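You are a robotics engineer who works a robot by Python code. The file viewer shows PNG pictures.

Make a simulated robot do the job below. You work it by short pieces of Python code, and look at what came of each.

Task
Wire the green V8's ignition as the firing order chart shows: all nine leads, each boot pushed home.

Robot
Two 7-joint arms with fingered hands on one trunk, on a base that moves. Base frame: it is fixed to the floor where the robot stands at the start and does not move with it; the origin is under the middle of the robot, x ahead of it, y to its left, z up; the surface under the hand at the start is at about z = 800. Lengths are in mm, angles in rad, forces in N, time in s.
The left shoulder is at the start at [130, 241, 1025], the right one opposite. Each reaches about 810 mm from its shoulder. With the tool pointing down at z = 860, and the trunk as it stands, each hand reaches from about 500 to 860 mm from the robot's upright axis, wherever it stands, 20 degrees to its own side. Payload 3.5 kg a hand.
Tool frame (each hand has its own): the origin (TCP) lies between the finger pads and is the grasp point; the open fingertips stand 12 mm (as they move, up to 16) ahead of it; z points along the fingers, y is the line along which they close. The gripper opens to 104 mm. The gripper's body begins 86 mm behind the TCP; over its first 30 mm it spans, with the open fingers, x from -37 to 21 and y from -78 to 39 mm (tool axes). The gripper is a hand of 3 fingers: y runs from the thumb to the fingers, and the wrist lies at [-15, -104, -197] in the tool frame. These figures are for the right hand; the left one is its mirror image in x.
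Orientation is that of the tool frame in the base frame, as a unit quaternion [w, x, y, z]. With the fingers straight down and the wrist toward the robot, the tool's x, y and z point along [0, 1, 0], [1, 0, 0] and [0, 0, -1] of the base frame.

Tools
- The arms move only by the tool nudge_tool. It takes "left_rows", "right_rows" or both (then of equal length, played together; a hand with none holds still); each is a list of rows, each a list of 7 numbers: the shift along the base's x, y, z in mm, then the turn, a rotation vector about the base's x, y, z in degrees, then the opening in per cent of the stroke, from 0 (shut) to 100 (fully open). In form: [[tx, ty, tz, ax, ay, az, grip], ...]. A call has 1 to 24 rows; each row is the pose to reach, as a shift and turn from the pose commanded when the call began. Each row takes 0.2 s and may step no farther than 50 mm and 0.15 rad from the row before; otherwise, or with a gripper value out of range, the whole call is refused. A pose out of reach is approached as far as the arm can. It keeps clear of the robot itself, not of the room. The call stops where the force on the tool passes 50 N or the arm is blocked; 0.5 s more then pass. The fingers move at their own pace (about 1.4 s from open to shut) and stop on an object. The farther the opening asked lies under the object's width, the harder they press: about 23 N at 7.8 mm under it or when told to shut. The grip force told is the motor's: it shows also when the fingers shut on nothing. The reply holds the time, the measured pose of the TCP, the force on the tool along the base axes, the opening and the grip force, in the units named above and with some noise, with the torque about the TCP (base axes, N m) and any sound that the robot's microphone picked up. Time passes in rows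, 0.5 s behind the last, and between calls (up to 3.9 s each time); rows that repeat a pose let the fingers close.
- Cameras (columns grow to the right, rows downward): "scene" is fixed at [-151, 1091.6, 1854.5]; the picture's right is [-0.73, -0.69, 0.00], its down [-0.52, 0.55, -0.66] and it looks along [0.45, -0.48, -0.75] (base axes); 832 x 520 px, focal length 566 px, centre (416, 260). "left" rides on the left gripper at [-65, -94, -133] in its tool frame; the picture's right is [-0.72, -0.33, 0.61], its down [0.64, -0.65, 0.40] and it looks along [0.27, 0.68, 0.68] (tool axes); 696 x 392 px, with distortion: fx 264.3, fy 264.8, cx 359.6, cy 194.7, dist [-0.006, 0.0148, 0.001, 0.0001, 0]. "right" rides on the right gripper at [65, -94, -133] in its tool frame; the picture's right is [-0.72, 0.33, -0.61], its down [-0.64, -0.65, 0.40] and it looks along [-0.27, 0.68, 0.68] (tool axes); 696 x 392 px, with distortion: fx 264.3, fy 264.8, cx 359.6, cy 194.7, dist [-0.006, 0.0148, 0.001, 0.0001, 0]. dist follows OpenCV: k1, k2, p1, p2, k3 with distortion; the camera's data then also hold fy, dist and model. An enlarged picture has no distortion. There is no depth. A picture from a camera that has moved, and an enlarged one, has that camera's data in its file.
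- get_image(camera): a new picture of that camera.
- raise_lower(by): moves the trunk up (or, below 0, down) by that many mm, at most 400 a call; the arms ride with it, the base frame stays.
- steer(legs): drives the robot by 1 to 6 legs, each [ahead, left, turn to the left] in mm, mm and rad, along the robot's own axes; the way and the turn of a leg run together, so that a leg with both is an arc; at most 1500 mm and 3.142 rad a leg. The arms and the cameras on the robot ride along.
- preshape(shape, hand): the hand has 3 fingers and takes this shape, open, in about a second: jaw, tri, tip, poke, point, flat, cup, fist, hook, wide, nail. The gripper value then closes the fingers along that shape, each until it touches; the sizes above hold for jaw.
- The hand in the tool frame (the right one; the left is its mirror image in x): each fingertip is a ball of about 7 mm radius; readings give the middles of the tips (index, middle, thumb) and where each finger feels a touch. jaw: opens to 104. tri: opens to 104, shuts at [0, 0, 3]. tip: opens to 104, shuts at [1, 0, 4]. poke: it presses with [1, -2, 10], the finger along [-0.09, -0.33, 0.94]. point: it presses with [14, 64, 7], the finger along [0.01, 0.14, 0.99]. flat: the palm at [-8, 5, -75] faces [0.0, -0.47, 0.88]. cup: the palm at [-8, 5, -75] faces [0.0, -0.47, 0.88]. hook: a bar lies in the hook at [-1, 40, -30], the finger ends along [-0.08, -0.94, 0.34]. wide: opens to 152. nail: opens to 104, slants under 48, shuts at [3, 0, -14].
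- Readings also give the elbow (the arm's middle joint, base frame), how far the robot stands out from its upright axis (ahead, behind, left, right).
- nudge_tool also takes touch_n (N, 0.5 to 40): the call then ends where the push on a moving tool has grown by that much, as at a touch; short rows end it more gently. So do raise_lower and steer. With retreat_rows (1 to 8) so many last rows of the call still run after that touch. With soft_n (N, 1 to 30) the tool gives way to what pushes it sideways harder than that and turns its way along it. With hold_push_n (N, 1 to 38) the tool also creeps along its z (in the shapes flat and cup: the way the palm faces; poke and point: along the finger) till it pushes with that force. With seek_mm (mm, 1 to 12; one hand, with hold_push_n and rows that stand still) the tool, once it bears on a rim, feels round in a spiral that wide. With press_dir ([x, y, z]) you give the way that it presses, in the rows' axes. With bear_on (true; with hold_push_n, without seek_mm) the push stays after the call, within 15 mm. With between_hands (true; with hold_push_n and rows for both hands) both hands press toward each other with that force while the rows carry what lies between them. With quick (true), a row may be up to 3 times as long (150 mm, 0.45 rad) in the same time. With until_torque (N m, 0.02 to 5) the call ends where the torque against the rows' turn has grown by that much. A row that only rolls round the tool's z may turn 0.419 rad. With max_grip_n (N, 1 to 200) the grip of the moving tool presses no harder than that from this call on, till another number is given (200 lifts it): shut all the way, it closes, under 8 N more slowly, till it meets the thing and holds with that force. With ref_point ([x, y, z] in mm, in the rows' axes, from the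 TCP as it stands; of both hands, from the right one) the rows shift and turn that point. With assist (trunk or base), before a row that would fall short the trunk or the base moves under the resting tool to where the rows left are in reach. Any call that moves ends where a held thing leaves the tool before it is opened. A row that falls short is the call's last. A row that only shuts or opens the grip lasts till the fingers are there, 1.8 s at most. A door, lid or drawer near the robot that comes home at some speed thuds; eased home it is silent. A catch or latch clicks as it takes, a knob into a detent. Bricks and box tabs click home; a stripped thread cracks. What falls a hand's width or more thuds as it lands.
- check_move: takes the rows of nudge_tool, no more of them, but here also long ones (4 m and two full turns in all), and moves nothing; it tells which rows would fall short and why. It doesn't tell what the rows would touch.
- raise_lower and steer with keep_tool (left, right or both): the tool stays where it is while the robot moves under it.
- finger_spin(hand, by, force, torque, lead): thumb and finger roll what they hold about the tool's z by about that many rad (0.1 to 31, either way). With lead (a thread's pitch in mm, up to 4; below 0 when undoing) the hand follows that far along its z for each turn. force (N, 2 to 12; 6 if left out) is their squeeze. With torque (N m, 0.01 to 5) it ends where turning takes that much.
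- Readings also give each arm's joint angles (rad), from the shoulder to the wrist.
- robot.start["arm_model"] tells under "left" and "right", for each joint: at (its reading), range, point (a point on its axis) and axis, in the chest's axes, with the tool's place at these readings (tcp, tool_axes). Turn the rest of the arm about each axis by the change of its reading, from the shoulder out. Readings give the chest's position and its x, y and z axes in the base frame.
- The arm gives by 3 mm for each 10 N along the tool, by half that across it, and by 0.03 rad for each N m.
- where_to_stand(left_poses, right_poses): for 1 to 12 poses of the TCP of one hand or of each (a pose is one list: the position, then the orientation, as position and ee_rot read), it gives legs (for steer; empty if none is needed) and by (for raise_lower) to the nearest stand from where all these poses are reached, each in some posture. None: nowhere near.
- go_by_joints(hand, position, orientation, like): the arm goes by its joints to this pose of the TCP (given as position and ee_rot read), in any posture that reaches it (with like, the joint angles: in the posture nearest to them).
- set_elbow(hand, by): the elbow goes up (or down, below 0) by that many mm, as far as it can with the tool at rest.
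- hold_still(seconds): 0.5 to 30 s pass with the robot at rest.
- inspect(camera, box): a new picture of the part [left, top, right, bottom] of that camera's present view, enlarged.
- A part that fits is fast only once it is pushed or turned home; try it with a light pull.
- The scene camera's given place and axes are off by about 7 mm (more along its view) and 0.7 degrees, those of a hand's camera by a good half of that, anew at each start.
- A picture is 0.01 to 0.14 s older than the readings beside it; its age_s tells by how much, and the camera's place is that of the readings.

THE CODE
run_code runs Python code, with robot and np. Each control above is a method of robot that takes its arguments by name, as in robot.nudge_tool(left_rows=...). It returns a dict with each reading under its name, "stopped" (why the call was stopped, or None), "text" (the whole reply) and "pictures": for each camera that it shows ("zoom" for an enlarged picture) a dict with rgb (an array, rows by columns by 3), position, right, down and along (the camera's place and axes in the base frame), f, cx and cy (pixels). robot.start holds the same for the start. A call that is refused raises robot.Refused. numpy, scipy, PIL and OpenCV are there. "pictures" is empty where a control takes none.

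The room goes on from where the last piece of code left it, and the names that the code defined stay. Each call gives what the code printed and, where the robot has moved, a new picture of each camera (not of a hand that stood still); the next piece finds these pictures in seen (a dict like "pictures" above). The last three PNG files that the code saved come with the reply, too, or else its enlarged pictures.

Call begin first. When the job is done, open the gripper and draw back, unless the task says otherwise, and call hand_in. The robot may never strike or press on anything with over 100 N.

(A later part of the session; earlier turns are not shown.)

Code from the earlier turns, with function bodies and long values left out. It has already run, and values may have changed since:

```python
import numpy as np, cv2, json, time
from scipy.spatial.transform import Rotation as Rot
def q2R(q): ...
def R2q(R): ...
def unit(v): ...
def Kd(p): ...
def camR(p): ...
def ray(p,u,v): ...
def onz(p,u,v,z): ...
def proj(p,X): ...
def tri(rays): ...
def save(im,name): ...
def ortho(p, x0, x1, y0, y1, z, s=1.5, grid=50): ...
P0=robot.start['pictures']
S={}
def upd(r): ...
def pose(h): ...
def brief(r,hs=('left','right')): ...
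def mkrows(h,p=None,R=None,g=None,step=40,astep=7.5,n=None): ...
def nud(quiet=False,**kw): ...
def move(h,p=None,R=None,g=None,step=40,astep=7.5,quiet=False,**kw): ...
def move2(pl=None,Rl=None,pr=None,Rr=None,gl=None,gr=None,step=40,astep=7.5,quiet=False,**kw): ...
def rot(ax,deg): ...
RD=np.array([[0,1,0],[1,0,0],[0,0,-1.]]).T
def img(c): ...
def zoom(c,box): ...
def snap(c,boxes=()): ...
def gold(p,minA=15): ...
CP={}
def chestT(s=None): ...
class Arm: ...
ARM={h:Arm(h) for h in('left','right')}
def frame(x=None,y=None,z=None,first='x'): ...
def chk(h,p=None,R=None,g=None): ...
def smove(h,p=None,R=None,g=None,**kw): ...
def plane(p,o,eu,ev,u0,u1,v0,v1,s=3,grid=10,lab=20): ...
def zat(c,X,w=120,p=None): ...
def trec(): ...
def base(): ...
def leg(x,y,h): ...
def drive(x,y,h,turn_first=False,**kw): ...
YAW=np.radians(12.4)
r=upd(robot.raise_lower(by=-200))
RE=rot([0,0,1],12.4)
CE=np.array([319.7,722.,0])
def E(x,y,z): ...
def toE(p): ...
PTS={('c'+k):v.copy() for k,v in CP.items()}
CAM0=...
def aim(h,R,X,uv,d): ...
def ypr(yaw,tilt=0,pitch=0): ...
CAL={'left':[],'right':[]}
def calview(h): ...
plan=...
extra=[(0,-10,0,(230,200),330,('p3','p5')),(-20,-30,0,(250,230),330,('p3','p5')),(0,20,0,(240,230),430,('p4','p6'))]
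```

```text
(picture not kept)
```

```python
print(S['left_joint angles'],S['right_joint angles'])
pt=E(-100,350,1200);Rt=ypr(0,-20)
q,e=ARM['left'].ik(pt,Rt,S['right_joint angles'],chestT());print(np.round(q,2).tolist(),e)
r=upd(robot.go_by_joints(hand='left',position=pt.tolist(),orientation=R2q(Rt),like=q.tolist()));brief(r);print(S['left_joint angles'])
for y,t,pi,uv,d in plan[1:]:
    R=ypr(-y,-t,pi);p=aim('left',R,PTS['cC'],(719-uv[0],uv[1]),d)
    if p[2]<1070 or y==70: continue
    if smove('left',p,R,quiet=True) is not None: calview('left')
for y,t,pi,uv,d,ks in extra[::2]:
    ks=[{'p3':'p4','p5':'p6','p4':'p3','p6':'p5'}[k] for k in ks]
    R=ypr(-y,-t,pi);p=aim('left',R,np.mean([PTS[k] for k in ks],0),(719-uv[0],uv[1]),d);p[2]=max(p[2],1090)
    if smove('left',p,R,quiet=True) is not None: calview('left')
smove('left',E(-100,300,1200),ypr(0,-20));print(S['left_joint angles'])
def blobs(p,minA=25):
    hsv=cv2.cvtColor(p['rgb'],cv2.COLOR_RGB2HSV)
    m=((hsv[...,0]>=16)&(hsv[...,0]<=34)&(hsv[...,1]>120)&(hsv[...,2]>60)).astype(np.uint8)
    m=cv2.morphologyEx(m,cv2.MORPH_CLOSE,np.ones((3,3)))
    n,lab,st,c=cv2.connectedComponentsWithStats(m);out=[]
    for i in range(1,n):
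        if st[i,4]<minA: continue
        pts=np.argwhere(lab==i)[:,::-1].astype(np.int32);hull=cv2.convexHull(pts);M=cv2.moments(hull)
        if M['m00']>0: out.append((M['m10']/M['m00']+.5,M['m01']/M['m00']+.5,M['m00']))
    return out
def assoc(z,g,tol=12,cam=None):
    B=blobs(z);res={}
    for k in g:
        uv=proj(z,PTS[k]);d=(PTS[k]-z['position'])@z['along'];s=z['f']/d
        c=[b for b in B if 22<b[2]/s**2<110 and np.hypot(b[0]-uv[0],b[1]-uv[1])<tol*s and 8<b[0]<688 and 8<b[1]<382]
        if c: b=min(c,key=lambda b:np.hypot(b[0]-uv[0],b[1]-uv[1]));res[k]=(b[0],b[1])
    return res
for h in CAL:
    for v in CAL[h]:
        v['obs']=[(z,assoc(z,g,12 if g[0][0]=='c' else 22)) for g,z in v['zs']]
        print(h,[k for z,o in v['obs'] for k in o])
save(CAL['left'][2]['zs'][0][1]['rgb'],'a.png')
```

```text
[-0.394, 1.923, 0.792, 1.904, 1.836, -0.99, 0.719] [1.957, 1.33, -1.381, 1.834, 1.686, -1.278, 0.661]
[1.95, 1.37, -1.38, 1.81, 1.71, -1.28, 0.6] 0.007713085396628732
stop=None | l p=[147.2, 1043.5, 1199.5] F=[-0.5, 0.8, 0.1] w=94.5 g=0.1 | r p=[297.2, 365.4, 1202.1] F=[-0.4, -0.7, 0.4] w=103.5 g=0.1
[1.616, 1.349, -1.065, 1.81, 1.637, -1.297, 0.6]
NOT MOVED: left hand would fall short: row 6 (row 6: the arm is stretched; short by 19.0 mm and 0.122 rad; the last pose is in reach with the trunk moved by -50.0 mm; with assist the robot looks for a place from which the rows are in reach)
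stop=None | l p=[160.4, 992.6, 1197.2] F=[-0.2, 0.5, 0.0] w=94.5 g=0.0 || left joints allow a turn about the tool's z of: [2.094, -2.443]
[1.885, 1.3, -1.408, 1.908, 1.609, -1.199, 0.764]
left ['c1', 'c2', 'c3', 'c4', 'c5', 'c6', 'c7', 'c8', 'cC', 'coil', 'p1', 'p3', 'p5', 'p7', 'p2']
left ['c1', 'c2', 'c3', 'c4', 'c5', 'c6', 'c7', 'c8', 'cC', 'coil', 'p1', 'p3', 'p5', 'p7', 'p2', 'p4', 'p6', 'p8']
left ['c1', 'c2', 'c3', 'c4', 'c5', 'c6', 'c7', 'c8', 'cC', 'coil', 'p1', 'p3', 'p5', 'p7', 'p2', 'p4', 'p6', 'p8']
left ['c1', 'c2', 'c3', 'c4', 'c5', 'c6', 'c7', 'c8', 'cC', 'coil', 'p1', 'p3', 'p5', 'p7', 'p6', 'p8']
left ['c1', 'c2', 'c3', 'c4', 'c5', 'c6', 'c7', 'c8', 'cC', 'coil', 'p2', 'p4', 'p6', 'p8']
left ['p2', 'p4', 'p6', 'p8']
left ['p1', 'p3', 'p5', 'p7', 'p6', 'p8']
right ['c1', 'c2', 'c3', 'c4', 'c5', 'c6', 'c7', 'c8', 'cC', 'coil', 'p1', 'p2', 'p4', 'p6', 'p8']
right ['c1', 'c2', 'c3', 'c4', 'c5', 'c6', 'c7', 'c8', 'cC', 'p1', 'p3', 'p5', 'p7', 'p2', 'p4', 'p6', 'p8']
right ['c1', 'c2', 'c3', 'c4', 'c5', 'c6', 'c7', 'c8', 'cC', 'p1', 'p3', 'p5', 'p7', 'p2', 'p4', 'p6', 'p8']
right ['c1', 'c2', 'c3', 'c4', 'c5', 'c6', 'c7', 'c8', 'cC', 'coil', 'p5', 'p7', 'p2', 'p4', 'p6', 'p8']
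right ['c1', 'c2', 'c3', 'c4', 'c5', 'c6', 'c7', 'c8', 'cC', 'coil', 'p3', 'p5', 'p2', 'p4', 'p6', 'p8']
right ['c1', 'c2', 'c3', 'c4', 'c5', 'c6', 'c7', 'c8', 'cC', 'coil', 'p1', 'p3', 'p5', 'p7']
right ['p1', 'p3', 'p5', 'p7']
right ['p5', 'p7', 'p2', 'p4', 'p6', 'p8']
at 132 s; pictures: scene, a.png
```

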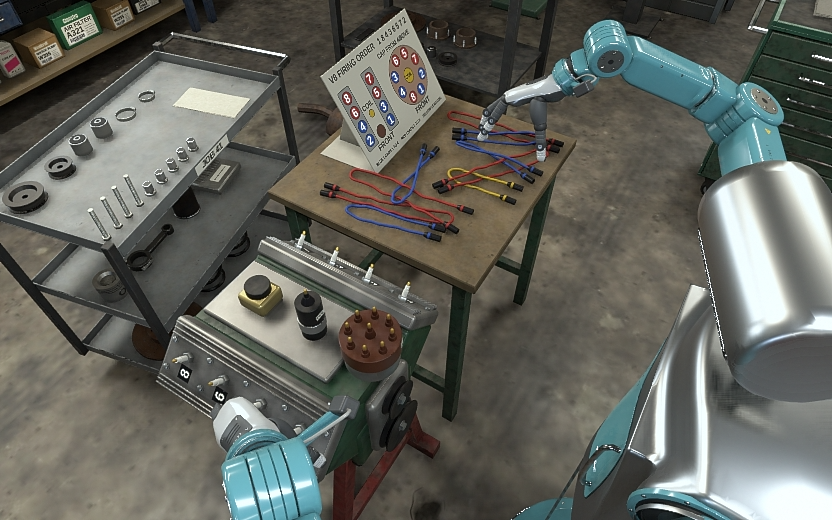

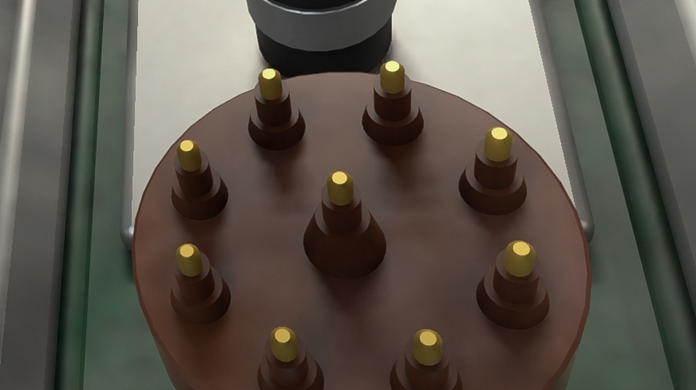

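```python
from scipy.optimize import least_squares
COR={'left':np.zeros(6),'right':np.zeros(6),'scene':np.zeros(6)}
def fix(p,c,cor=None):
    cor=COR[c] if cor is None else cor
    R=camR(p);U,_,Vt=np.linalg.svd(R);R=U@Vt
    R2=R@Rot.from_rotvec(cor[3:]).as_matrix()
    q=dict(p);q['position']=np.array(p['position'])+R@cor[:3];q['right'],q['down'],q['along']=R2.T;q['fixed']=True
    return q
def pin(p,X):
    Xc=(np.atleast_2d(X)-p['position'])@camR(p)
    return np.c_[Xc[:,0]/Xc[:,2]*p['f']+p['cx'],Xc[:,1]/Xc[:,2]*p['f']+p['cy']],Xc[:,2]
keys=list(PTS)
OB=[(h,i,z,o) for h in CAL for i,v in enumerate(CAL[h]) for z,o in v['obs'] if o]
def res(x,detail=False):
    cor={'left':x[:6],'right':x[6:12]};P=dict(zip(keys,x[12:].reshape(-1,3)));out=[];det=[]
    for h,i,z,o in OB:
        zz=fix(z,h,cor[h]);uv,d=pin(zz,np.array([P[k] for k in o]))
        e=(uv-np.array(list(o.values())))*(d/zz['f'])[:,None]
        out.append(e.ravel());det.append((h,i,list(o),e))
    if detail: return det
    return np.r_[np.concatenate(out),x[:3]/10,x[6:9]/10,x[3:6]/.02,x[9:12]/.02]
x0=np.r_[np.zeros(12),np.concatenate([PTS[k] for k in keys])]
sol=least_squares(res,x0,loss='soft_l1',f_scale=.5,x_scale=np.r_[1,1,1,.003,.003,.003,1,1,1,.003,.003,.003,np.ones(len(keys)*3)])
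x=sol.x;print('L',x[:3],np.degrees(x[3:6]).round(2).tolist(),'R',x[6:9],np.degrees(x[9:12]).round(2).tolist())
for h,i,ks,e in res(x,True): print(h,i,ks[0],len(ks),e.mean(0).round(1),np.abs(e).max().round(1))
for k,P in zip(keys,x[12:].reshape(-1,3)): print(k,P,toE(P))
```

```text
L [ 3.5  2.9 -6.6] [-0.08, -0.17, 0.2] R [0.5 3.4 0.1] [-0.2, -0.07, -0.69]
left 0 c1 9 [ 0.9 -0.5] 1.0
left 0 coil 1 [ 1.  -0.4] 1.0
left 0 p1 2 [ 0.9 -0.2] 1.1
left 0 p5 2 [1.2 0.1] 1.2
left 0 p2 1 [ 1.4 -0.4] 1.4
left 1 c1 9 [ 0.3 -0.2] 0.4
left 1 coil 1 [0.9 0.5] 0.9
left 1 p1 2 [ 0.7 -0.1] 0.9
left 1 p5 2 [ 0.7 -0.1] 0.7
left 1 p2 2 [ 0.7 -0.2] 0.7
left 1 p6 2 [ 1.1 -0.2] 1.1
left 2 c1 9 [-0.8  0.2] 0.9
left 2 coil 1 [-0.8  0.2] 0.8
left 2 p1 2 [-1.1  0.2] 1.2
left 2 p5 2 [-0.9  0.2] 1.0
left 2 p2 2 [-0.6  0.1] 0.7
left 2 p6 2 [-0.6  0.1] 0.6
left 3 c1 9 [-0.2  0.1] 0.3
left 3 coil 1 [-0.6 -0.1] 0.6
left 3 p1 2 [-0.2  0.4] 0.5
left 3 p5 2 [-0.3  0.2] 0.4
left 3 p6 2 [-0.1 -0.1] 0.2
left 4 c1 9 [-0.   0.2] 0.3
left 4 coil 1 [ 0.1 -0.2] 0.2
left 4 p2 2 [0.2 0.1] 0.4
left 4 p6 2 [0.5 0. ] 0.5
left 5 p2 2 [-0.7  0.5] 0.8
left 5 p6 2 [-1. -0.] 1.0
left 6 p1 2 [-0.  -0.4] 0.4
left 6 p5 2 [-0.2 -0.3] 0.4
left 6 p6 2 [-0.9  0.6] 1.0
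right 0 c1 9 [-0.8 -0.3] 0.9
right 0 coil 1 [-0.7 -0.3] 0.7
right 0 p1 1 [-0.4 -0.4] 0.4
right 0 p2 2 [-0.9 -0.5] 0.9
right 0 p6 2 [-0.8 -0.4] 0.9
right 1 c1 9 [-0.4 -0.3] 0.6
right 1 p1 2 [0.6 0. ] 1.9
right 1 p5 2 [-0.5 -0.1] 0.7
right 1 p2 2 [-0.3 -0.4] 0.6
right 1 p6 2 [-0.2 -0.1] 0.3
right 2 c1 9 [ 0.5 -0.1] 0.5
right 2 p1 2 [0.7 0.2] 0.7
right 2 p5 2 [0.6 0.2] 0.7
right 2 p2 2 [0.4 0.1] 0.5
right 2 p6 2 [0.5 0.3] 0.6
right 3 c1 9 [0.4 0.7] 0.9
right 3 coil 1 [0.4 0.7] 0.7
right 3 p5 2 [0.1 0.9] 1.0
right 3 p2 2 [0.1 0.7] 0.8
right 3 p6 2 [0.  0.9] 0.9
right 4 c1 9 [ 0.2 -0.1] 0.3
right 4 coil 1 [-0.1  0.1] 0.1
right 4 p3 1 [ 0.5 -0.5] 0.5
right 4 p5 1 [ 0.1 -0.2] 0.2
right 4 p2 2 [-0.2 -0.1] 0.3
right 4 p6 2 [-0.  -0.1] 0.2
right 5 c1 9 [-0.1  0.4] 0.5
right 5 coil 1 [-0.2  0. ] 0.2
right 5 p1 2 [-0.   0.2] 0.3
right 5 p5 2 [ 0. -0.] 0.2
right 6 p1 2 [-0.2 -0.5] 0.5
right 6 p5 2 [-0.4 -0.5] 0.5
right 7 p5 2 [ 0.2 -0.5] 0.5
right 7 p2 2 [0.6 0.1] 0.7
right 7 p6 2 [0.8 0. ] 0.8
c1 [281.8 695.3 969.1] [-42.8 -18.  969.1]
c2 [309.6 677.6 969. ] [-19.4 -41.2 969. ]
c7 [341.8 684.7 968.9] [ 13.6 -41.1 968.9]
c5 [359.5 712.6 969. ] [ 36.8 -17.8 969. ]
c6 [352.3 744.6 969. ] [ 36.7  15.1 969. ]
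c3 [324.5 762.3 969.2] [ 13.4  38.3 969.2]
c4 [292.4 755.2 969.4] [-19.6  38.3 969.4]
c8 [274.6 727.4 969.3] [-42.9  14.9 969.3]
cC [317.  719.9 977.3] [ -3.   -1.4 977.3]
coil [463.7 752.4 976.8] [147.1  -1.2 976.8]
p2 [315.6 932.5 846.7] [ 41.1 206.5 846.7]
p1 [406.7 526.3 843.8] [  43.  -209.8  843.8]
p4 [412.9 953.9 846.8] [140.9 206.4 846.8]
p3 [504.4 547.9 844.3] [ 143.  -209.7  844.3]
p6 [510.7 975.8 846. ] [241.  206.9 846. ]
p5 [602.  569.7 844.3] [ 243.  -209.3  844.3]
p8 [608.  997.4 846.1] [340.7 207.1 846.1]
p7 [700.4 591.3 843.9] [ 343.7 -209.4  843.9]
at 132 s; pictures: none, as the robot has not moved
```

```python
COR['left']=x[:6].copy();COR['right']=x[6:12].copy()
PTS=dict(zip(keys,x[12:].reshape(-1,3).copy()))
CE=np.mean([PTS['c'+k] for k in '12345678'],0);CE[2]=0
d=(PTS['p8']-PTS['p2']+PTS['p7']-PTS['p1']);yw=np.degrees(np.arctan2(d[1],d[0]));print(CE,yw)
RE=rot([0,0,1],yw);YAW=np.radians(yw)
ps=[];qs=[]
for i in range(10):
    upd(robot.hold_still(seconds=.5));ps.append(S['left_position']);qs.append(S['left_ee_rot'])
print(np.std(ps,0).round(2).tolist(),np.std(qs,0).round(4).tolist())
# plug views, rectified on the plane across the engine
ims=[]
for h,i,k in [('right',5,'p1'),('left',2,'p2'),('left',0,'p1'),('right',0,'p2')]:
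    z=[z for z,o in CAL[h][i]['obs'] if k in o][0];z=fix(z,h)
    print(h,k,toE(z['position'])-toE(PTS[k]))
    ims.append(plane(z,PTS[k],RE@[0,-1,0],[0,0,-1],-50,50,-20,60,s=4))
z=fix(CAL['left'][2]['obs'][0][0],'left');print(toE(z['position']))
save(np.vstack([np.hstack(ims[:2]),np.hstack(ims[2:])]),'a.png')
z=fix(CAL['left'][0]['obs'][0][0],'left');
ims=[]
for h,i in [('left',0),('right',4)]:
    z=fix(CAL[h][i]['obs'][0][0],h)
    for k in ['cC','c4' if h=='left' else 'c2']:
        v=PTS[k]-z['position'];print(v);eu=unit(np.cross(v,[0,0,1]))
        ims.append(plane(z,PTS[k],eu,[0,0,-1],-20,20,-12,40,s=7,grid=5,lab=10))
save(np.hstack(ims),'b.png')
```

```text
[317.1 720.    0. ] 12.495952008019696
[0.0, 0.0, 0.0] [0.0, 0.0, 0.0, 0.0]
right p1 [-145.1  302.8  406. ]
left p2 [-201.3 -206.7  410.8]
left p1 [-143.5  329.5  440.4]
right p2 [-135.4 -328.4  430.6]
[-156.8    1.1 1257.4]
[ 121.7  -97.1 -307. ]
[  97.   -61.8 -314.9]
[ -77.1  217.6 -241.4]
[ -84.6  175.2 -249.8]
at 140 s; pictures: scene, a.png, b.png
```

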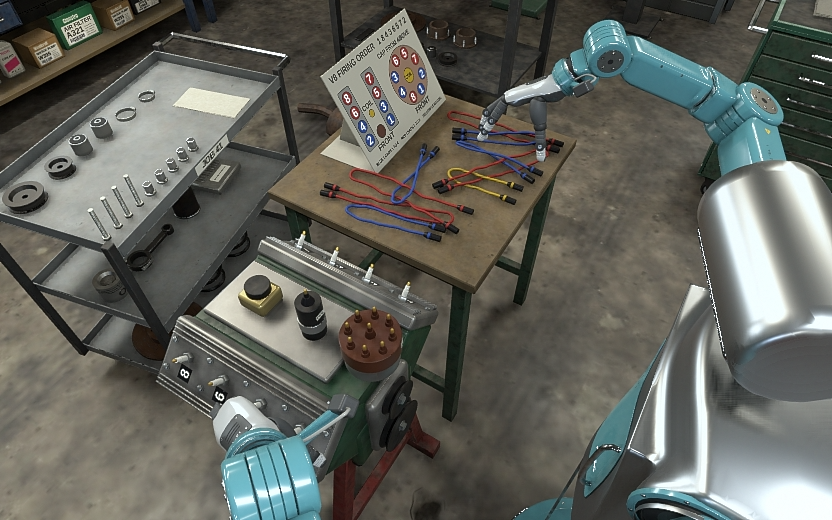

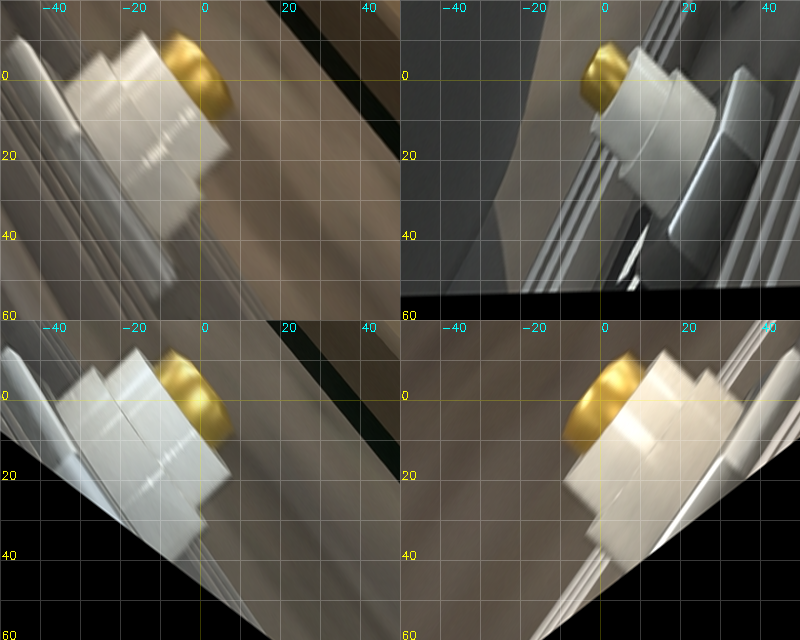

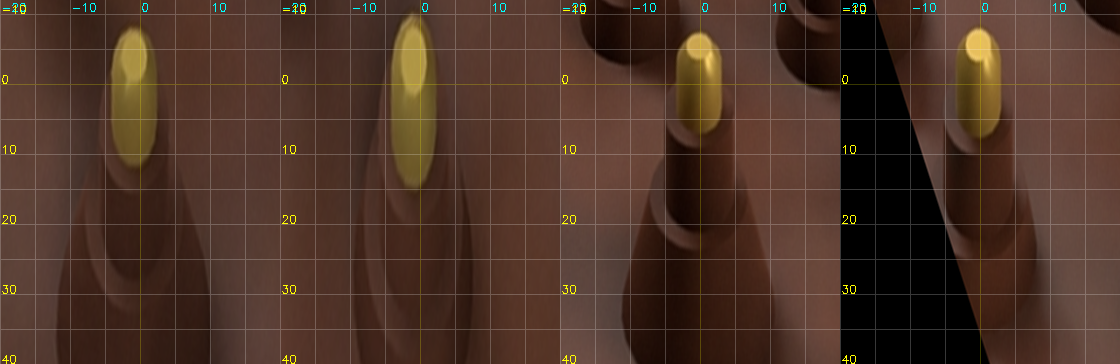

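```python
r=upd(robot.steer(legs=[[-250,0,0]]));print(base())
smove('left',E(-300,230,1020),ypr(0,-30,10))
p=fix(img('left'),'left');ims=[]
for k in ['p2','p1']:
    z=fix(zat('left',PTS[k]-[0,0,10],116,p),'left');print(toE(z['position']))
    ims.append(plane(z,PTS[k],RE@[0,-1,0],[0,0,-1],-60,60,-30,70,s=5))
save(np.hstack(ims),'a.png')
```

```text
[-494.4  539.7    0.2]
stop=None | l p=[-25.4, 878.3, 1020.0] F=[0.8, 0.4, 0.5] w=94.5 g=0.0 || left joints allow a turn about the tool's z of: [0.175, -2.618]
[-427.6  236.3 1149.6]
[-427.4  236.3 1149.6]
at 146 s; pictures: scene, right, left, a.png
```

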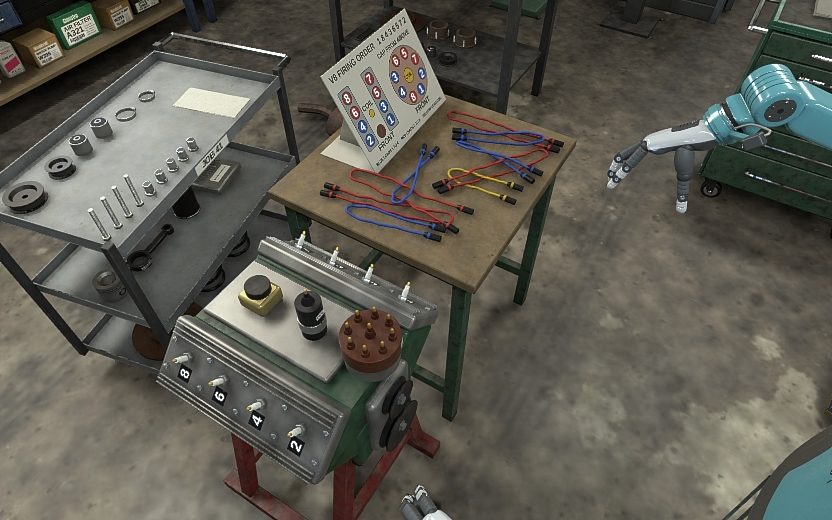

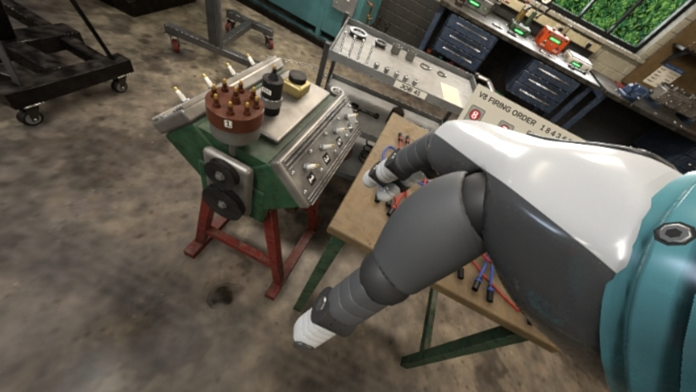

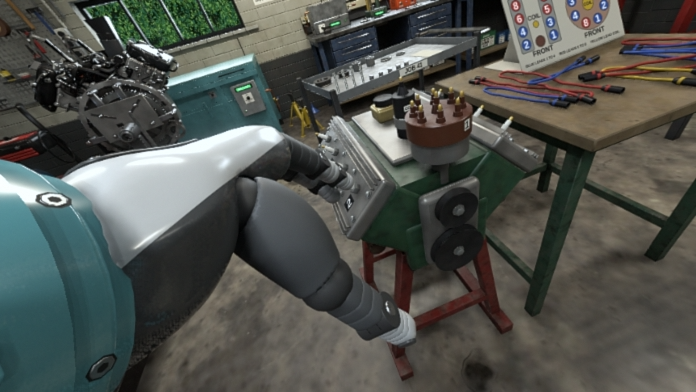

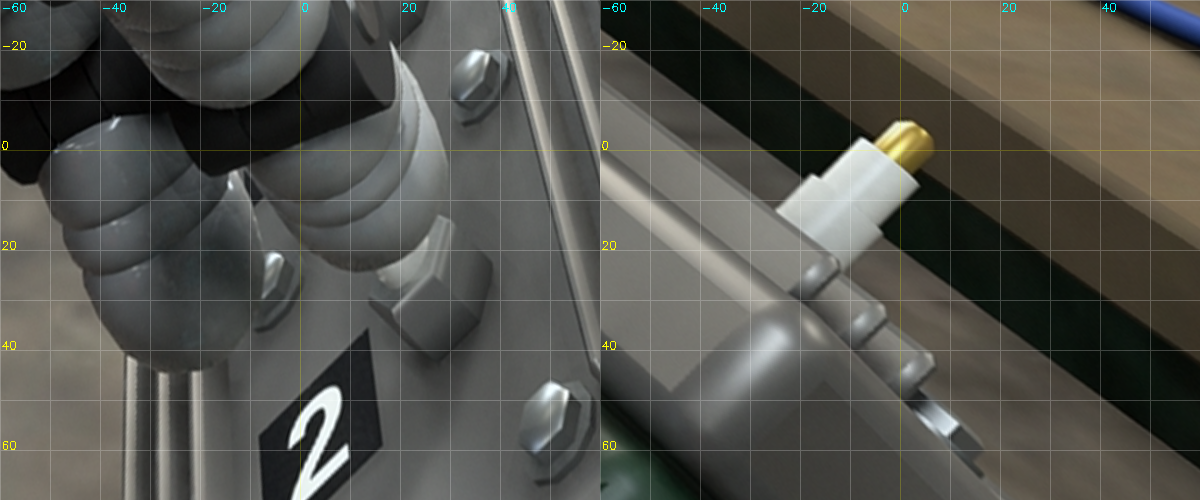

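```python
def Rb(): return rot([0,0,1],np.degrees(base()[2]))
def Bp(x,y,z): b=base();return np.array([b[0],b[1],0])+Rb()@np.array([x,y,z],float)
def bypr(yaw,tilt=0,pitch=0): return Rb()@rot([0,0,1],yaw)@rot([0,1,0],-pitch)@rot([1,0,0],tilt)@RD
move2(Bp(500,230,1130),bypr(0,-20),Bp(500,-230,1130),bypr(0,20))
drive(-10,60,YAW)
R=ypr(0,10);p=aim('right',R,[560,20,815],(230,230),330);print(p)
smove('right',p,R)
p=fix(img('right'),'right')
z=fix(zat('right',[540,10,815],230,p),'right');save(z['rgb'],'a.png');V1=z
```

```text
stop=None | l p=[-54.7, 869.5, 1128.4] F=[0.1, 0.2, -0.6] w=94.5 g=0.3 | r p=[40.7, 421.7, 1130.8] F=[0.3, 0.7, 1.1] w=103.5 g=0.0 || left joints allow a turn about the tool's z of: [3.316, -2.793] / right joints allow a turn about the tool's z of: [2.793, -3.316]
stop=None | l p=[430.5, 399.2, 1128.5] F=[-0.1, -0.2, 0.3] w=94.5 g=0.1 | r p=[524.3, -50.0, 1130.7] F=[-0.1, -0.1, -0.2] w=103.5 g=0.0
base [-10.2, 66.7, 0.214]
[547.9 -77.9 972. ]
stop=None | r p=[550.5, -77.7, 970.1] F=[-0.6, -0.1, -0.4] w=103.5 g=0.2 || right joints allow a turn about the tool's z of: [2.443, -3.316]
at 155 s; pictures: scene, right, left, a.png
```

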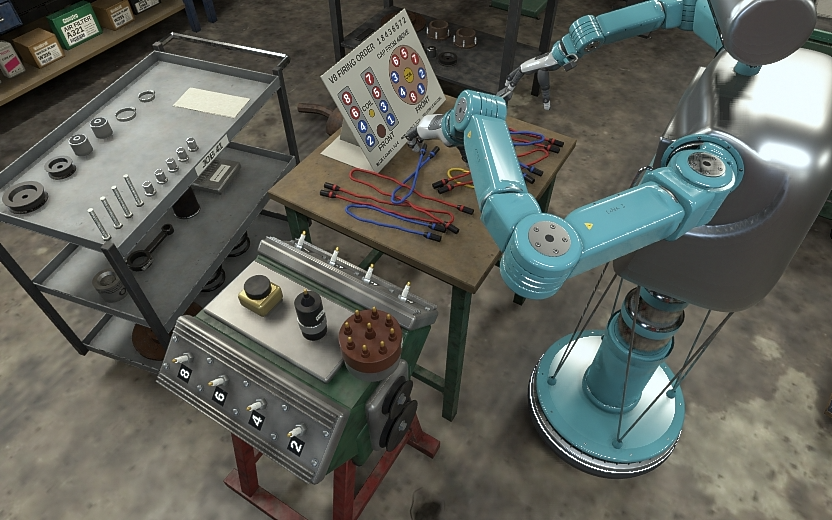

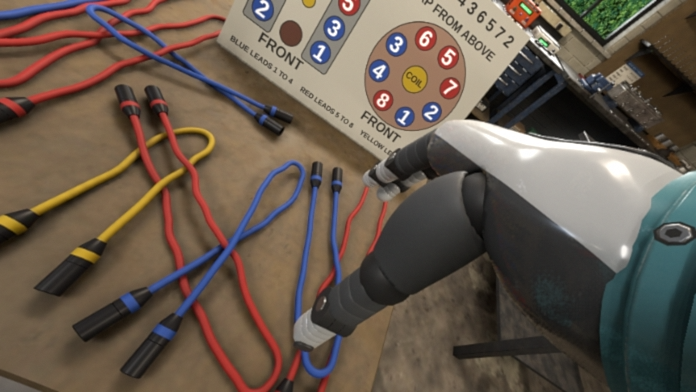

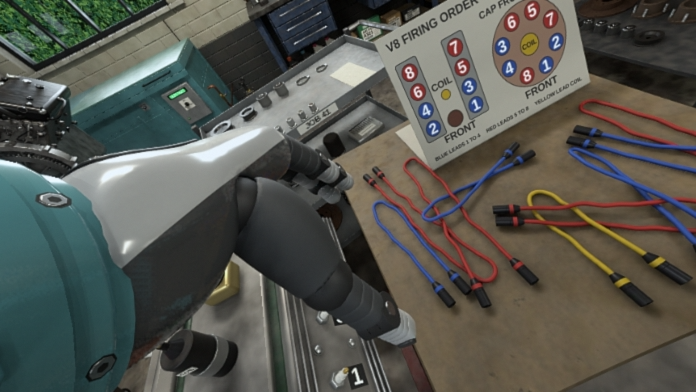

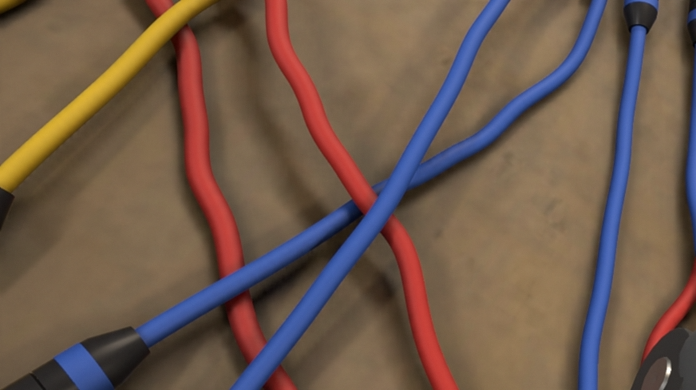

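```python
pR=fix(img('right'),'right')
zr1=fix(zat('right',[455,95,815],200,pR),'right')
zr2=fix(zat('right',[600,160,815],200,pR),'right')
R=ypr(0,-10);p=aim('left',R,[600,280,815],(500,200),340);print(p)
smove('left',p,R)
pL=fix(img('left'),'left')
zl1=fix(zat('left',[590,310,815],260,pL),'left')
zl2=fix(zat('left',[455,95,815],160,pL),'left')
save(np.vstack([zr1['rgb'],zl2['rgb']]),'a.png');save(zr2['rgb'],'b.png');save(zl1['rgb'],'c.png')
```

```text
[521.  388.6 966.8]
stop=None | l p=[522.5, 386.9, 968.6] F=[0.6, 1.2, -0.5] w=94.5 g=0.0 || left joints allow a turn about the tool's z of: [0.524, -1.92]
at 160 s; pictures: scene, left, a.png, b.png, c.png
```

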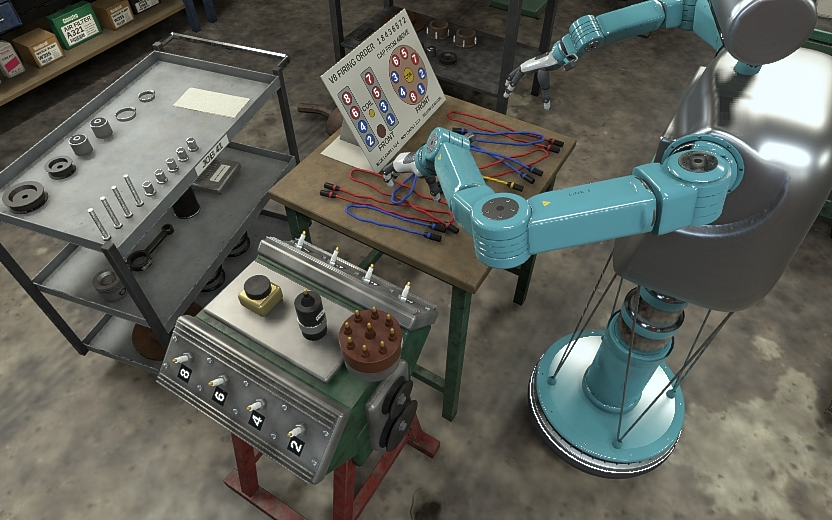

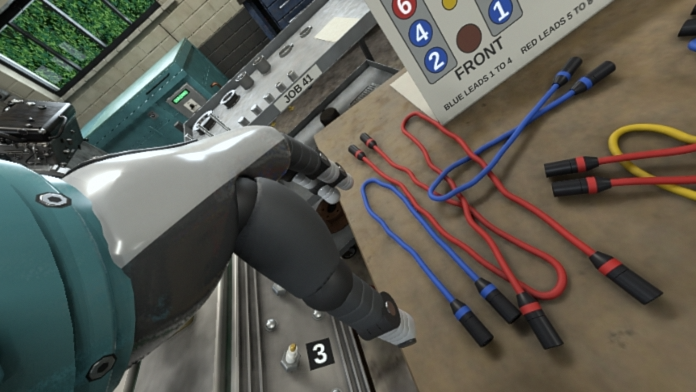

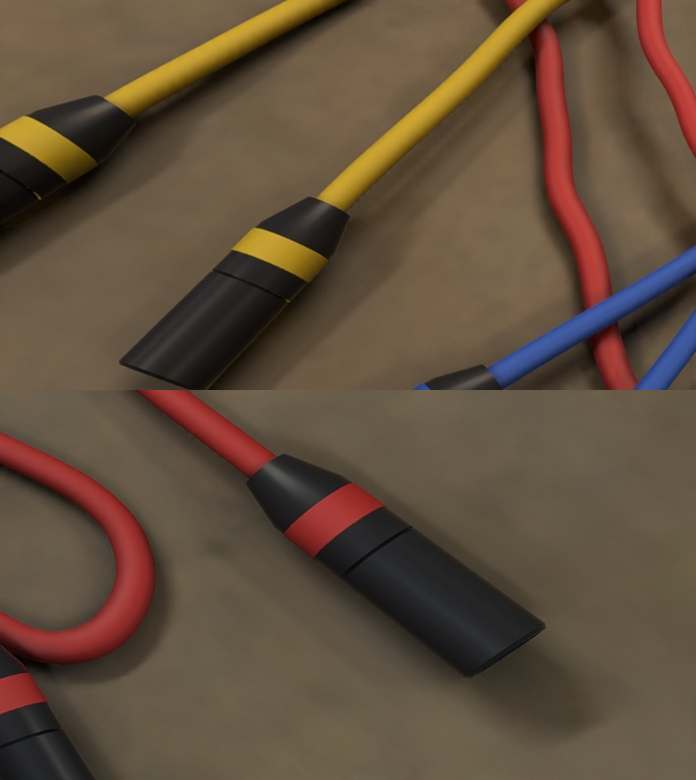

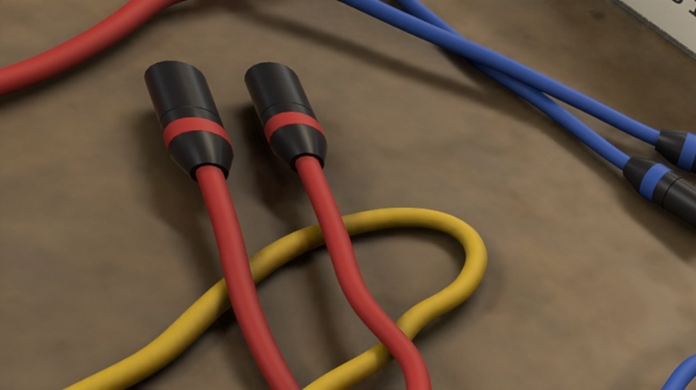

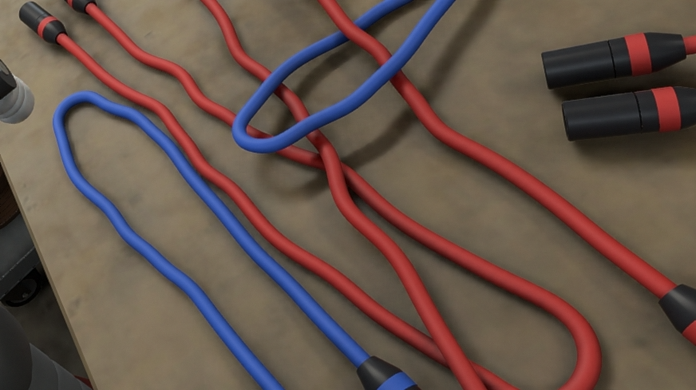

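```python
R=ypr(0,10);p=aim('right',R,[600,-120,815],(220,220),340);print(p)
smove('right',p,R)
pR2=fix(img('right'),'right')
zr3=fix(zat('right',[570,-110,815],260,pR2),'right');save(zr3['rgb'],'a.png')
# the red boot, seen by the left camera, and by the right one before
print('band',tri([ray(pL,610,265),ray(pR,14,108)]))
print('y band',tri([ray(pR,87,255),ray(pR2,*proj(pR2,onz(pR,87,255,815)))]))
save(plane(zl2,[510,235,812],[0,-1,0],[-1,0,0],-50,50,-50,60,s=6),'b.png')
```

```text
[ 585.7 -235.4  977.1]
stop=None | r p=[585.5, -235.7, 977.6] F=[1.0, -0.4, -0.7] w=103.5 g=0.1 || right joints allow a turn about the tool's z of: [2.793, -1.571]
band (array([503.3, 227.3, 810.7]), [0.6797944496289101, 0.6797944496287234])
y band (array([463.2,  67.4, 813.5]), [0.2565107136382255, 0.2565107136381877])
at 164 s; pictures: scene, right, a.png, b.png
```

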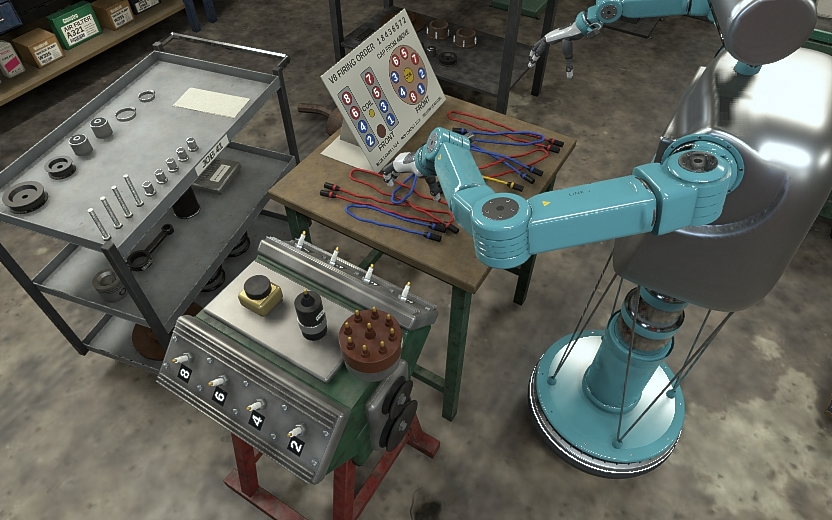

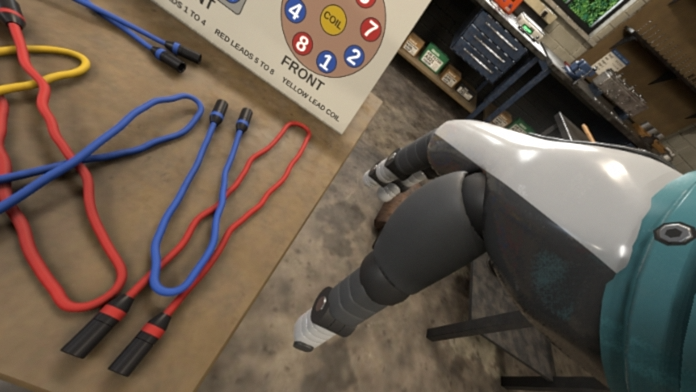

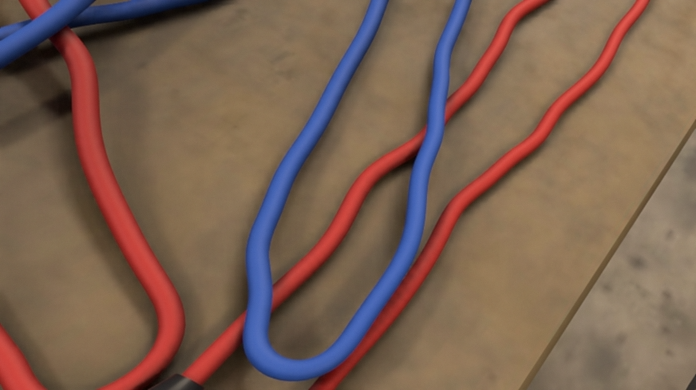

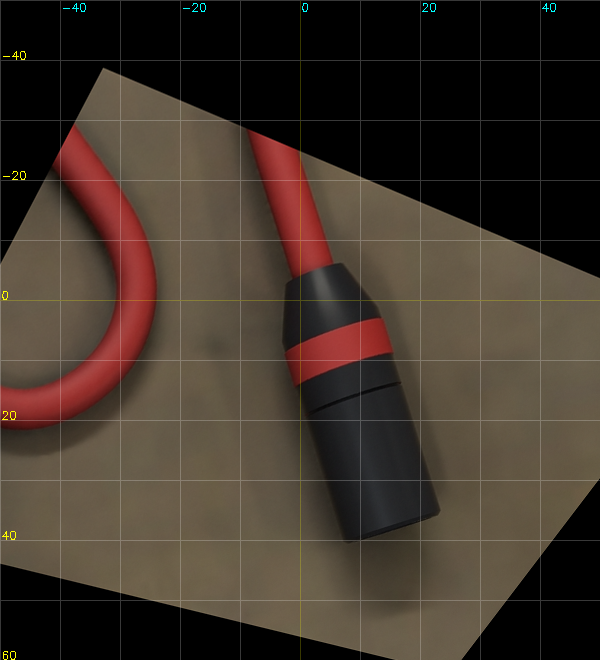

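```python
sc=P0['scene']
for n,uv in dict(cab_wheel=(710,196),shelf_leg=(540,97),tleg1=(520,305),tleg2=(449,421),foot=(435,450),foot2=(228,484)).items(): print(n,onz(sc,*uv,0))
CZ=[906,1031,1130,1230,1328,1431,1660];CPI=[28,17.9,11.4,6.3,2.9,1.0,0]
def chestM(bx,by,bh,cz):
    pi=np.interp(cz,CZ,CPI);Rz=rot([0,0,1],np.degrees(bh))
    return np.array([bx,by,0])+Rz@np.array([342*np.sin(np.radians(pi)),0,cz]),Rz@rot([0,1,0],pi)
TH=np.radians(62)
def atool(h,th=None):
    th=TH if th is None else th
    return np.array([(-1 if h=='right' else 1)*np.sin(th),0,np.cos(th)])
def Rfor(h,a,w,at=None):
    # tool orientation that lays the boot axis on a; w: way the fingers point, across the boot
    at=atool(h) if at is None else unit(at);a=unit(a);w=np.array(w,float);w=unit(w-a*(a@w))
    wt=unit(np.array([0,0,1.])-at*at[2])
    return np.array([a,w,np.cross(a,w)]).T@np.array([at,wt,np.cross(at,wt)])
def az(d,e=0): return np.array([np.cos(np.radians(d))*np.cos(np.radians(e)),np.sin(np.radians(d))*np.cos(np.radians(e)),np.sin(np.radians(e))])
QN=np.array([1.4,0.8,-0.7,1.7,1.3,-1.3,0.8])
SEEDS=[QN,np.array([1.0,.5,-.3,1.4,0.5,-1.2,-.8]),np.array([1.5,1.0,-1.2,1.4,2.0,-1.0,2.0]),np.array([1.0,.4,0,1.4,0,-.8,0])]
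def best(h,p,R,ch,seeds=SEEDS):
    out=None
    for s in seeds:
        q,e=ARM[h].ik(p,R,s,ch,it=45,mid=.15)
        if e<2 and q[1]<1.6:
            m=ARM[h].margin(q)
            if out is None or m>out[0]: out=(m,q)
    return out
for h in('left','right'):
    for d in (0,45,90,135,180,-135,-90,-45):
        R=Rfor(h,az(d),[0,0,-1]);res_=[]
        for cz in (1130,1280):
            for px in (430,560):
                for py in (-350,-150,50,250) if h=='right' else (350,150,-50,-250):
                    o=best(h,np.array([px,py,810.]),R,chestM(0,0,0,cz),SEEDS[:3])
                    if o: res_.append((round(o[0],2),cz,px,py,np.round(o[1],1).tolist()))
        res_.sort(reverse=True);print(h,d,len(res_),res_[:2])
    break
```

```text
cab_wheel [  217.9 -1363.1     0. ]
shelf_leg [ 1310.  -1499.7     0. ]
tleg1 [ 491.6 -202.     0. ]
tleg2 [369.7 374.8   0. ]
foot [335.4 485.3   0. ]
foot2 [ 745.3 1029.4   -0. ]
left 0 13 [(1.02, 1280, 430, 350, [0.2, 0.9, -0.4, 1.5, 1.7, -0.8, -2.0]), (0.9, 1130, 560, 350, [0.8, 1.0, -0.5, 1.5, 1.7, -1.1, -1.7])]
left 45 12 [(1.2, 1280, 560, 350, [0.8, 0.9, -1.2, 1.3, 0.7, -0.4, -0.2]), (0.9, 1280, 560, 150, [0.9, 0.5, -1.4, 1.4, 0.2, -0.7, 0.4])]
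left 90 11 [(0.97, 1280, 560, 350, [0.9, 0.7, -1.4, 1.3, 0.2, -1.0, 0.9]), (0.69, 1280, 430, 350, [0.7, 0.9, -1.4, 1.8, 0.0, -1.3, 1.1])]
left 135 7 [(0.54, 1280, 560, 350, [1.0, 0.2, -1.2, 0.6, 0.2, -1.4, 1.2]), (0.42, 1280, 430, 350, [0.3, 0.1, -0.1, 1.5, -0.7, -1.6, 0.7])]
left 180 5 [(0.22, 1280, 430, 350, [1.1, 0.5, -1.6, 0.9, 1.0, -1.8, 2.0]), (0.14, 1280, 430, 150, [1.1, -0.1, -1.6, 0.5, 1.0, -1.9, 2.1])]
left -135 1 [(0.03, 1130, 430, 350, [1.6, 0.8, -1.8, 1.3, 1.8, -2.0, 2.7])]
left -90 3 [(0.35, 1130, 430, -50, [1.3, 0.1, -1.2, 1.2, 1.8, -1.7, -2.3]), (0.21, 1130, 430, 150, [1.2, 0.6, -1.1, 1.5, 1.9, -1.8, -2.5])]
left -45 10 [(0.77, 1130, 430, -50, [1.1, 0.4, -1.2, 1.7, 1.4, -1.1, -1.4]), (0.75, 1280, 430, 150, [0.6, 0.6, -0.8, 1.3, 1.6, -1.3, -2.2])]
at 164 s; pictures: none, as the robot has not moved
```

```python
move2(Bp(480,260,1100),bypr(0,-20),Bp(520,-260,1050),bypr(0,10))
drive(70,-30,YAW)
r=upd(robot.raise_lower(by=-70));print(S['chest position'])
R=ypr(20,10);p=aim('right',R,[800,-70,805],(240,230),300);print(p)
smove('right',p,R)
pR3=fix(img('right'),'right')
z=fix(zat('right',[790,-70,805],230,pR3),'right');save(z['rgb'],'a.png');zA=z
save(ortho(z,700,900,-180,40,803,s=3.5,grid=20),'b.png')
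save(ortho(pR2,700,900,-180,40,803,s=3.5,grid=20),'c.png')
```

```text
stop=None | l p=[403.8, 425.9, 1099.1] F=[0.3, -0.6, -0.7] w=94.5 g=0.1 | r p=[551.1, -77.5, 1052.1] F=[0.3, 0.0, -0.1] w=103.5 g=0.0 || left joints allow a turn about the tool's z of: [3.316, -2.793] / right joints allow a turn about the tool's z of: [2.793, -3.142]
stop=None | l p=[483.3, 329.4, 1098.8] F=[0.1, 0.2, 0.5] w=94.5 g=0.2 | r p=[632.3, -174.0, 1052.8] F=[-0.3, -0.9, -0.3] w=103.5 g=0.0
base [75.9, -29.9, 0.216]
[123.8, -18.5, 1184.5]
[ 821.  -152.2  933.8]
stop=None | r p=[821.9, -148.6, 934.5] F=[0.7, -0.4, -1.2] w=103.5 g=0.0 || right joints allow a turn about the tool's z of: [1.222, 0.0]
at 173 s; pictures: scene, right, left, a.png, b.png, c.png
```

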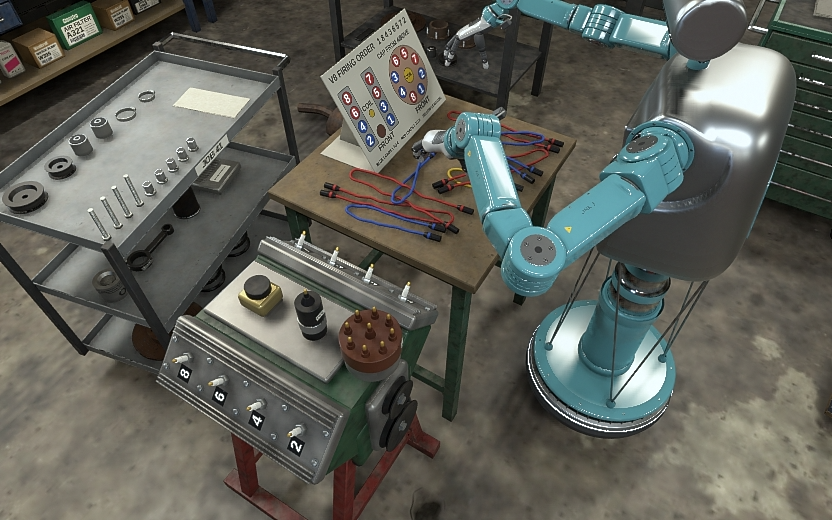

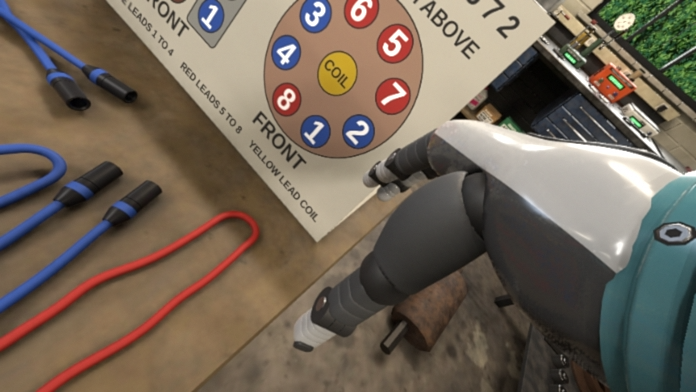

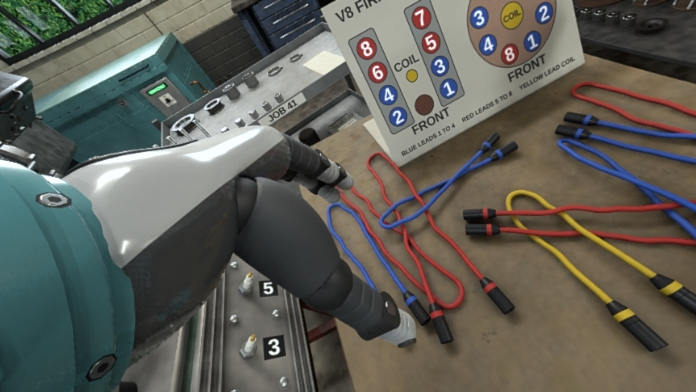

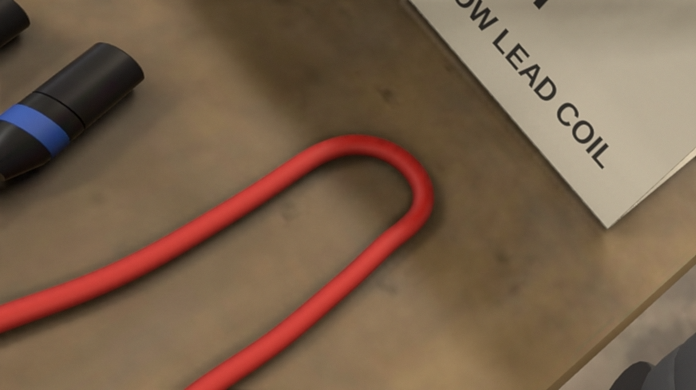

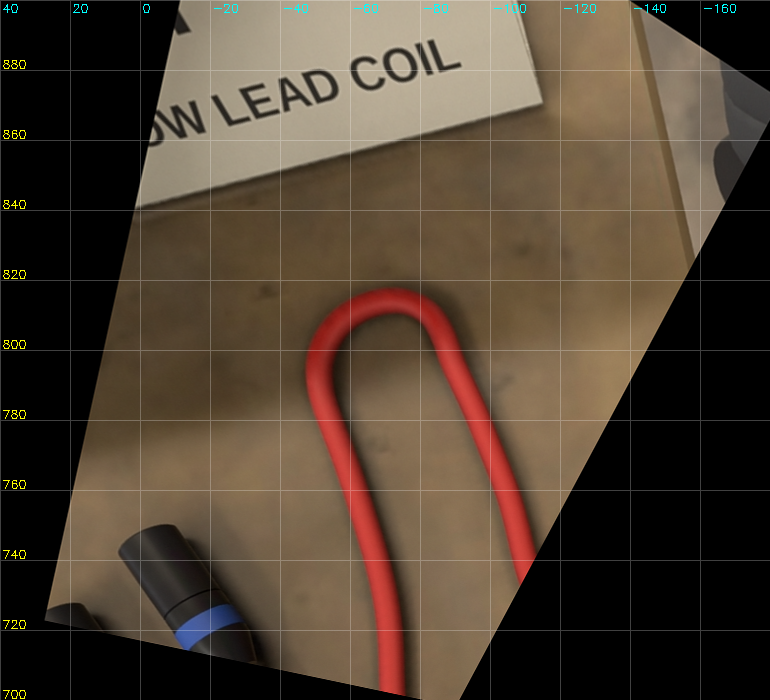

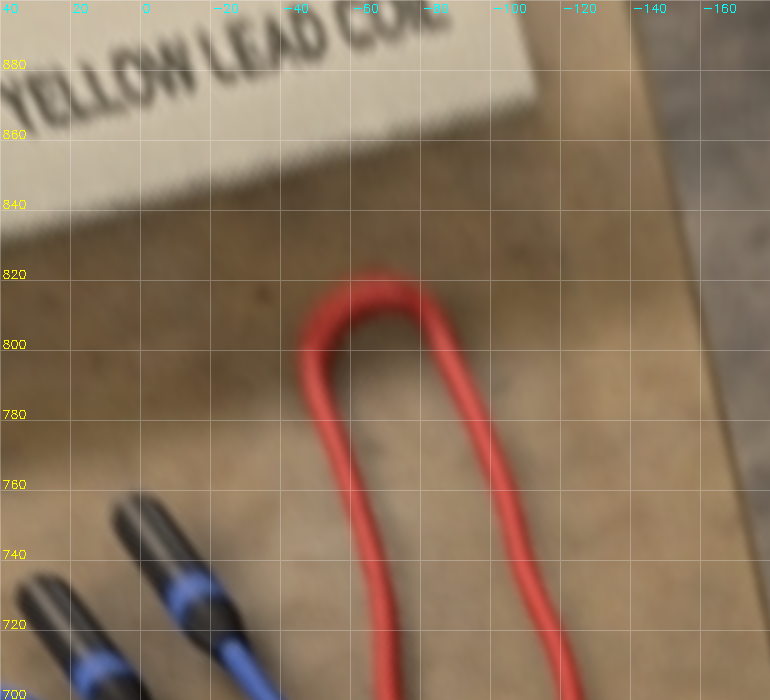

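```python
smove('right',[760,-120,960],ypr(3,0),g=20)
r=upd(robot.raise_lower(by=-80));print(S['chest position'],S['right_position'])
Rg=ypr(3,0)
print(chk('right',[812,-69,810],Rg))
smove('right',[810,-69,850],Rg)
print(S['right_fingertips'],S['right_joint angles'])
p=fix(img('right'),'right');z=fix(zat('right',[812,-69,806],200,p),'right');im=z['rgb'].copy()
def mark(im,z,X,col=(0,255,0),r=4):
    for uv in np.atleast_2d(proj(z,X)): cv2.circle(im,(int(uv[0]),int(uv[1])),r,col,1)
mark(im,z,[812,-69,806]);pp,RR=pose('right');mark(im,z,pp+np.array(S['right_fingertips'])@RR.T,(255,255,0))
save(im,'a.png')
```

```text
stop=None | r p=[759.7, -121.2, 958.8] F=[-0.6, 0.0, 0.3] w=47.4 g=0.0 || right joints allow a turn about the tool's z of: [1.571, -1.222]
[150.4, -12.5, 1106.1] [759.4, -122.0, 881.9]
(True, 'every row is in reach\nright fingertips at the last pose, as now bent (base frame): [[827.0, -60.0, 803.0], [832.0, -76.0, 803.0], [795.0, -75.0, 804.0]]')
stop=None | r p=[810.1, -69.1, 846.7] F=[0.1, 0.7, -0.3] w=19.8 g=0.1 || right joints allow a turn about the tool's z of: [1.222, -0.873]
[[5.9, 17.4, 4.1], [-11.3, 16.5, 4.4], [-0.2, -17.5, 3.2]] [1.26, 0.337, -0.705, 1.187, 0.55, -1.312, 0.415]
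at 179 s; pictures: scene, right, left, a.png
```

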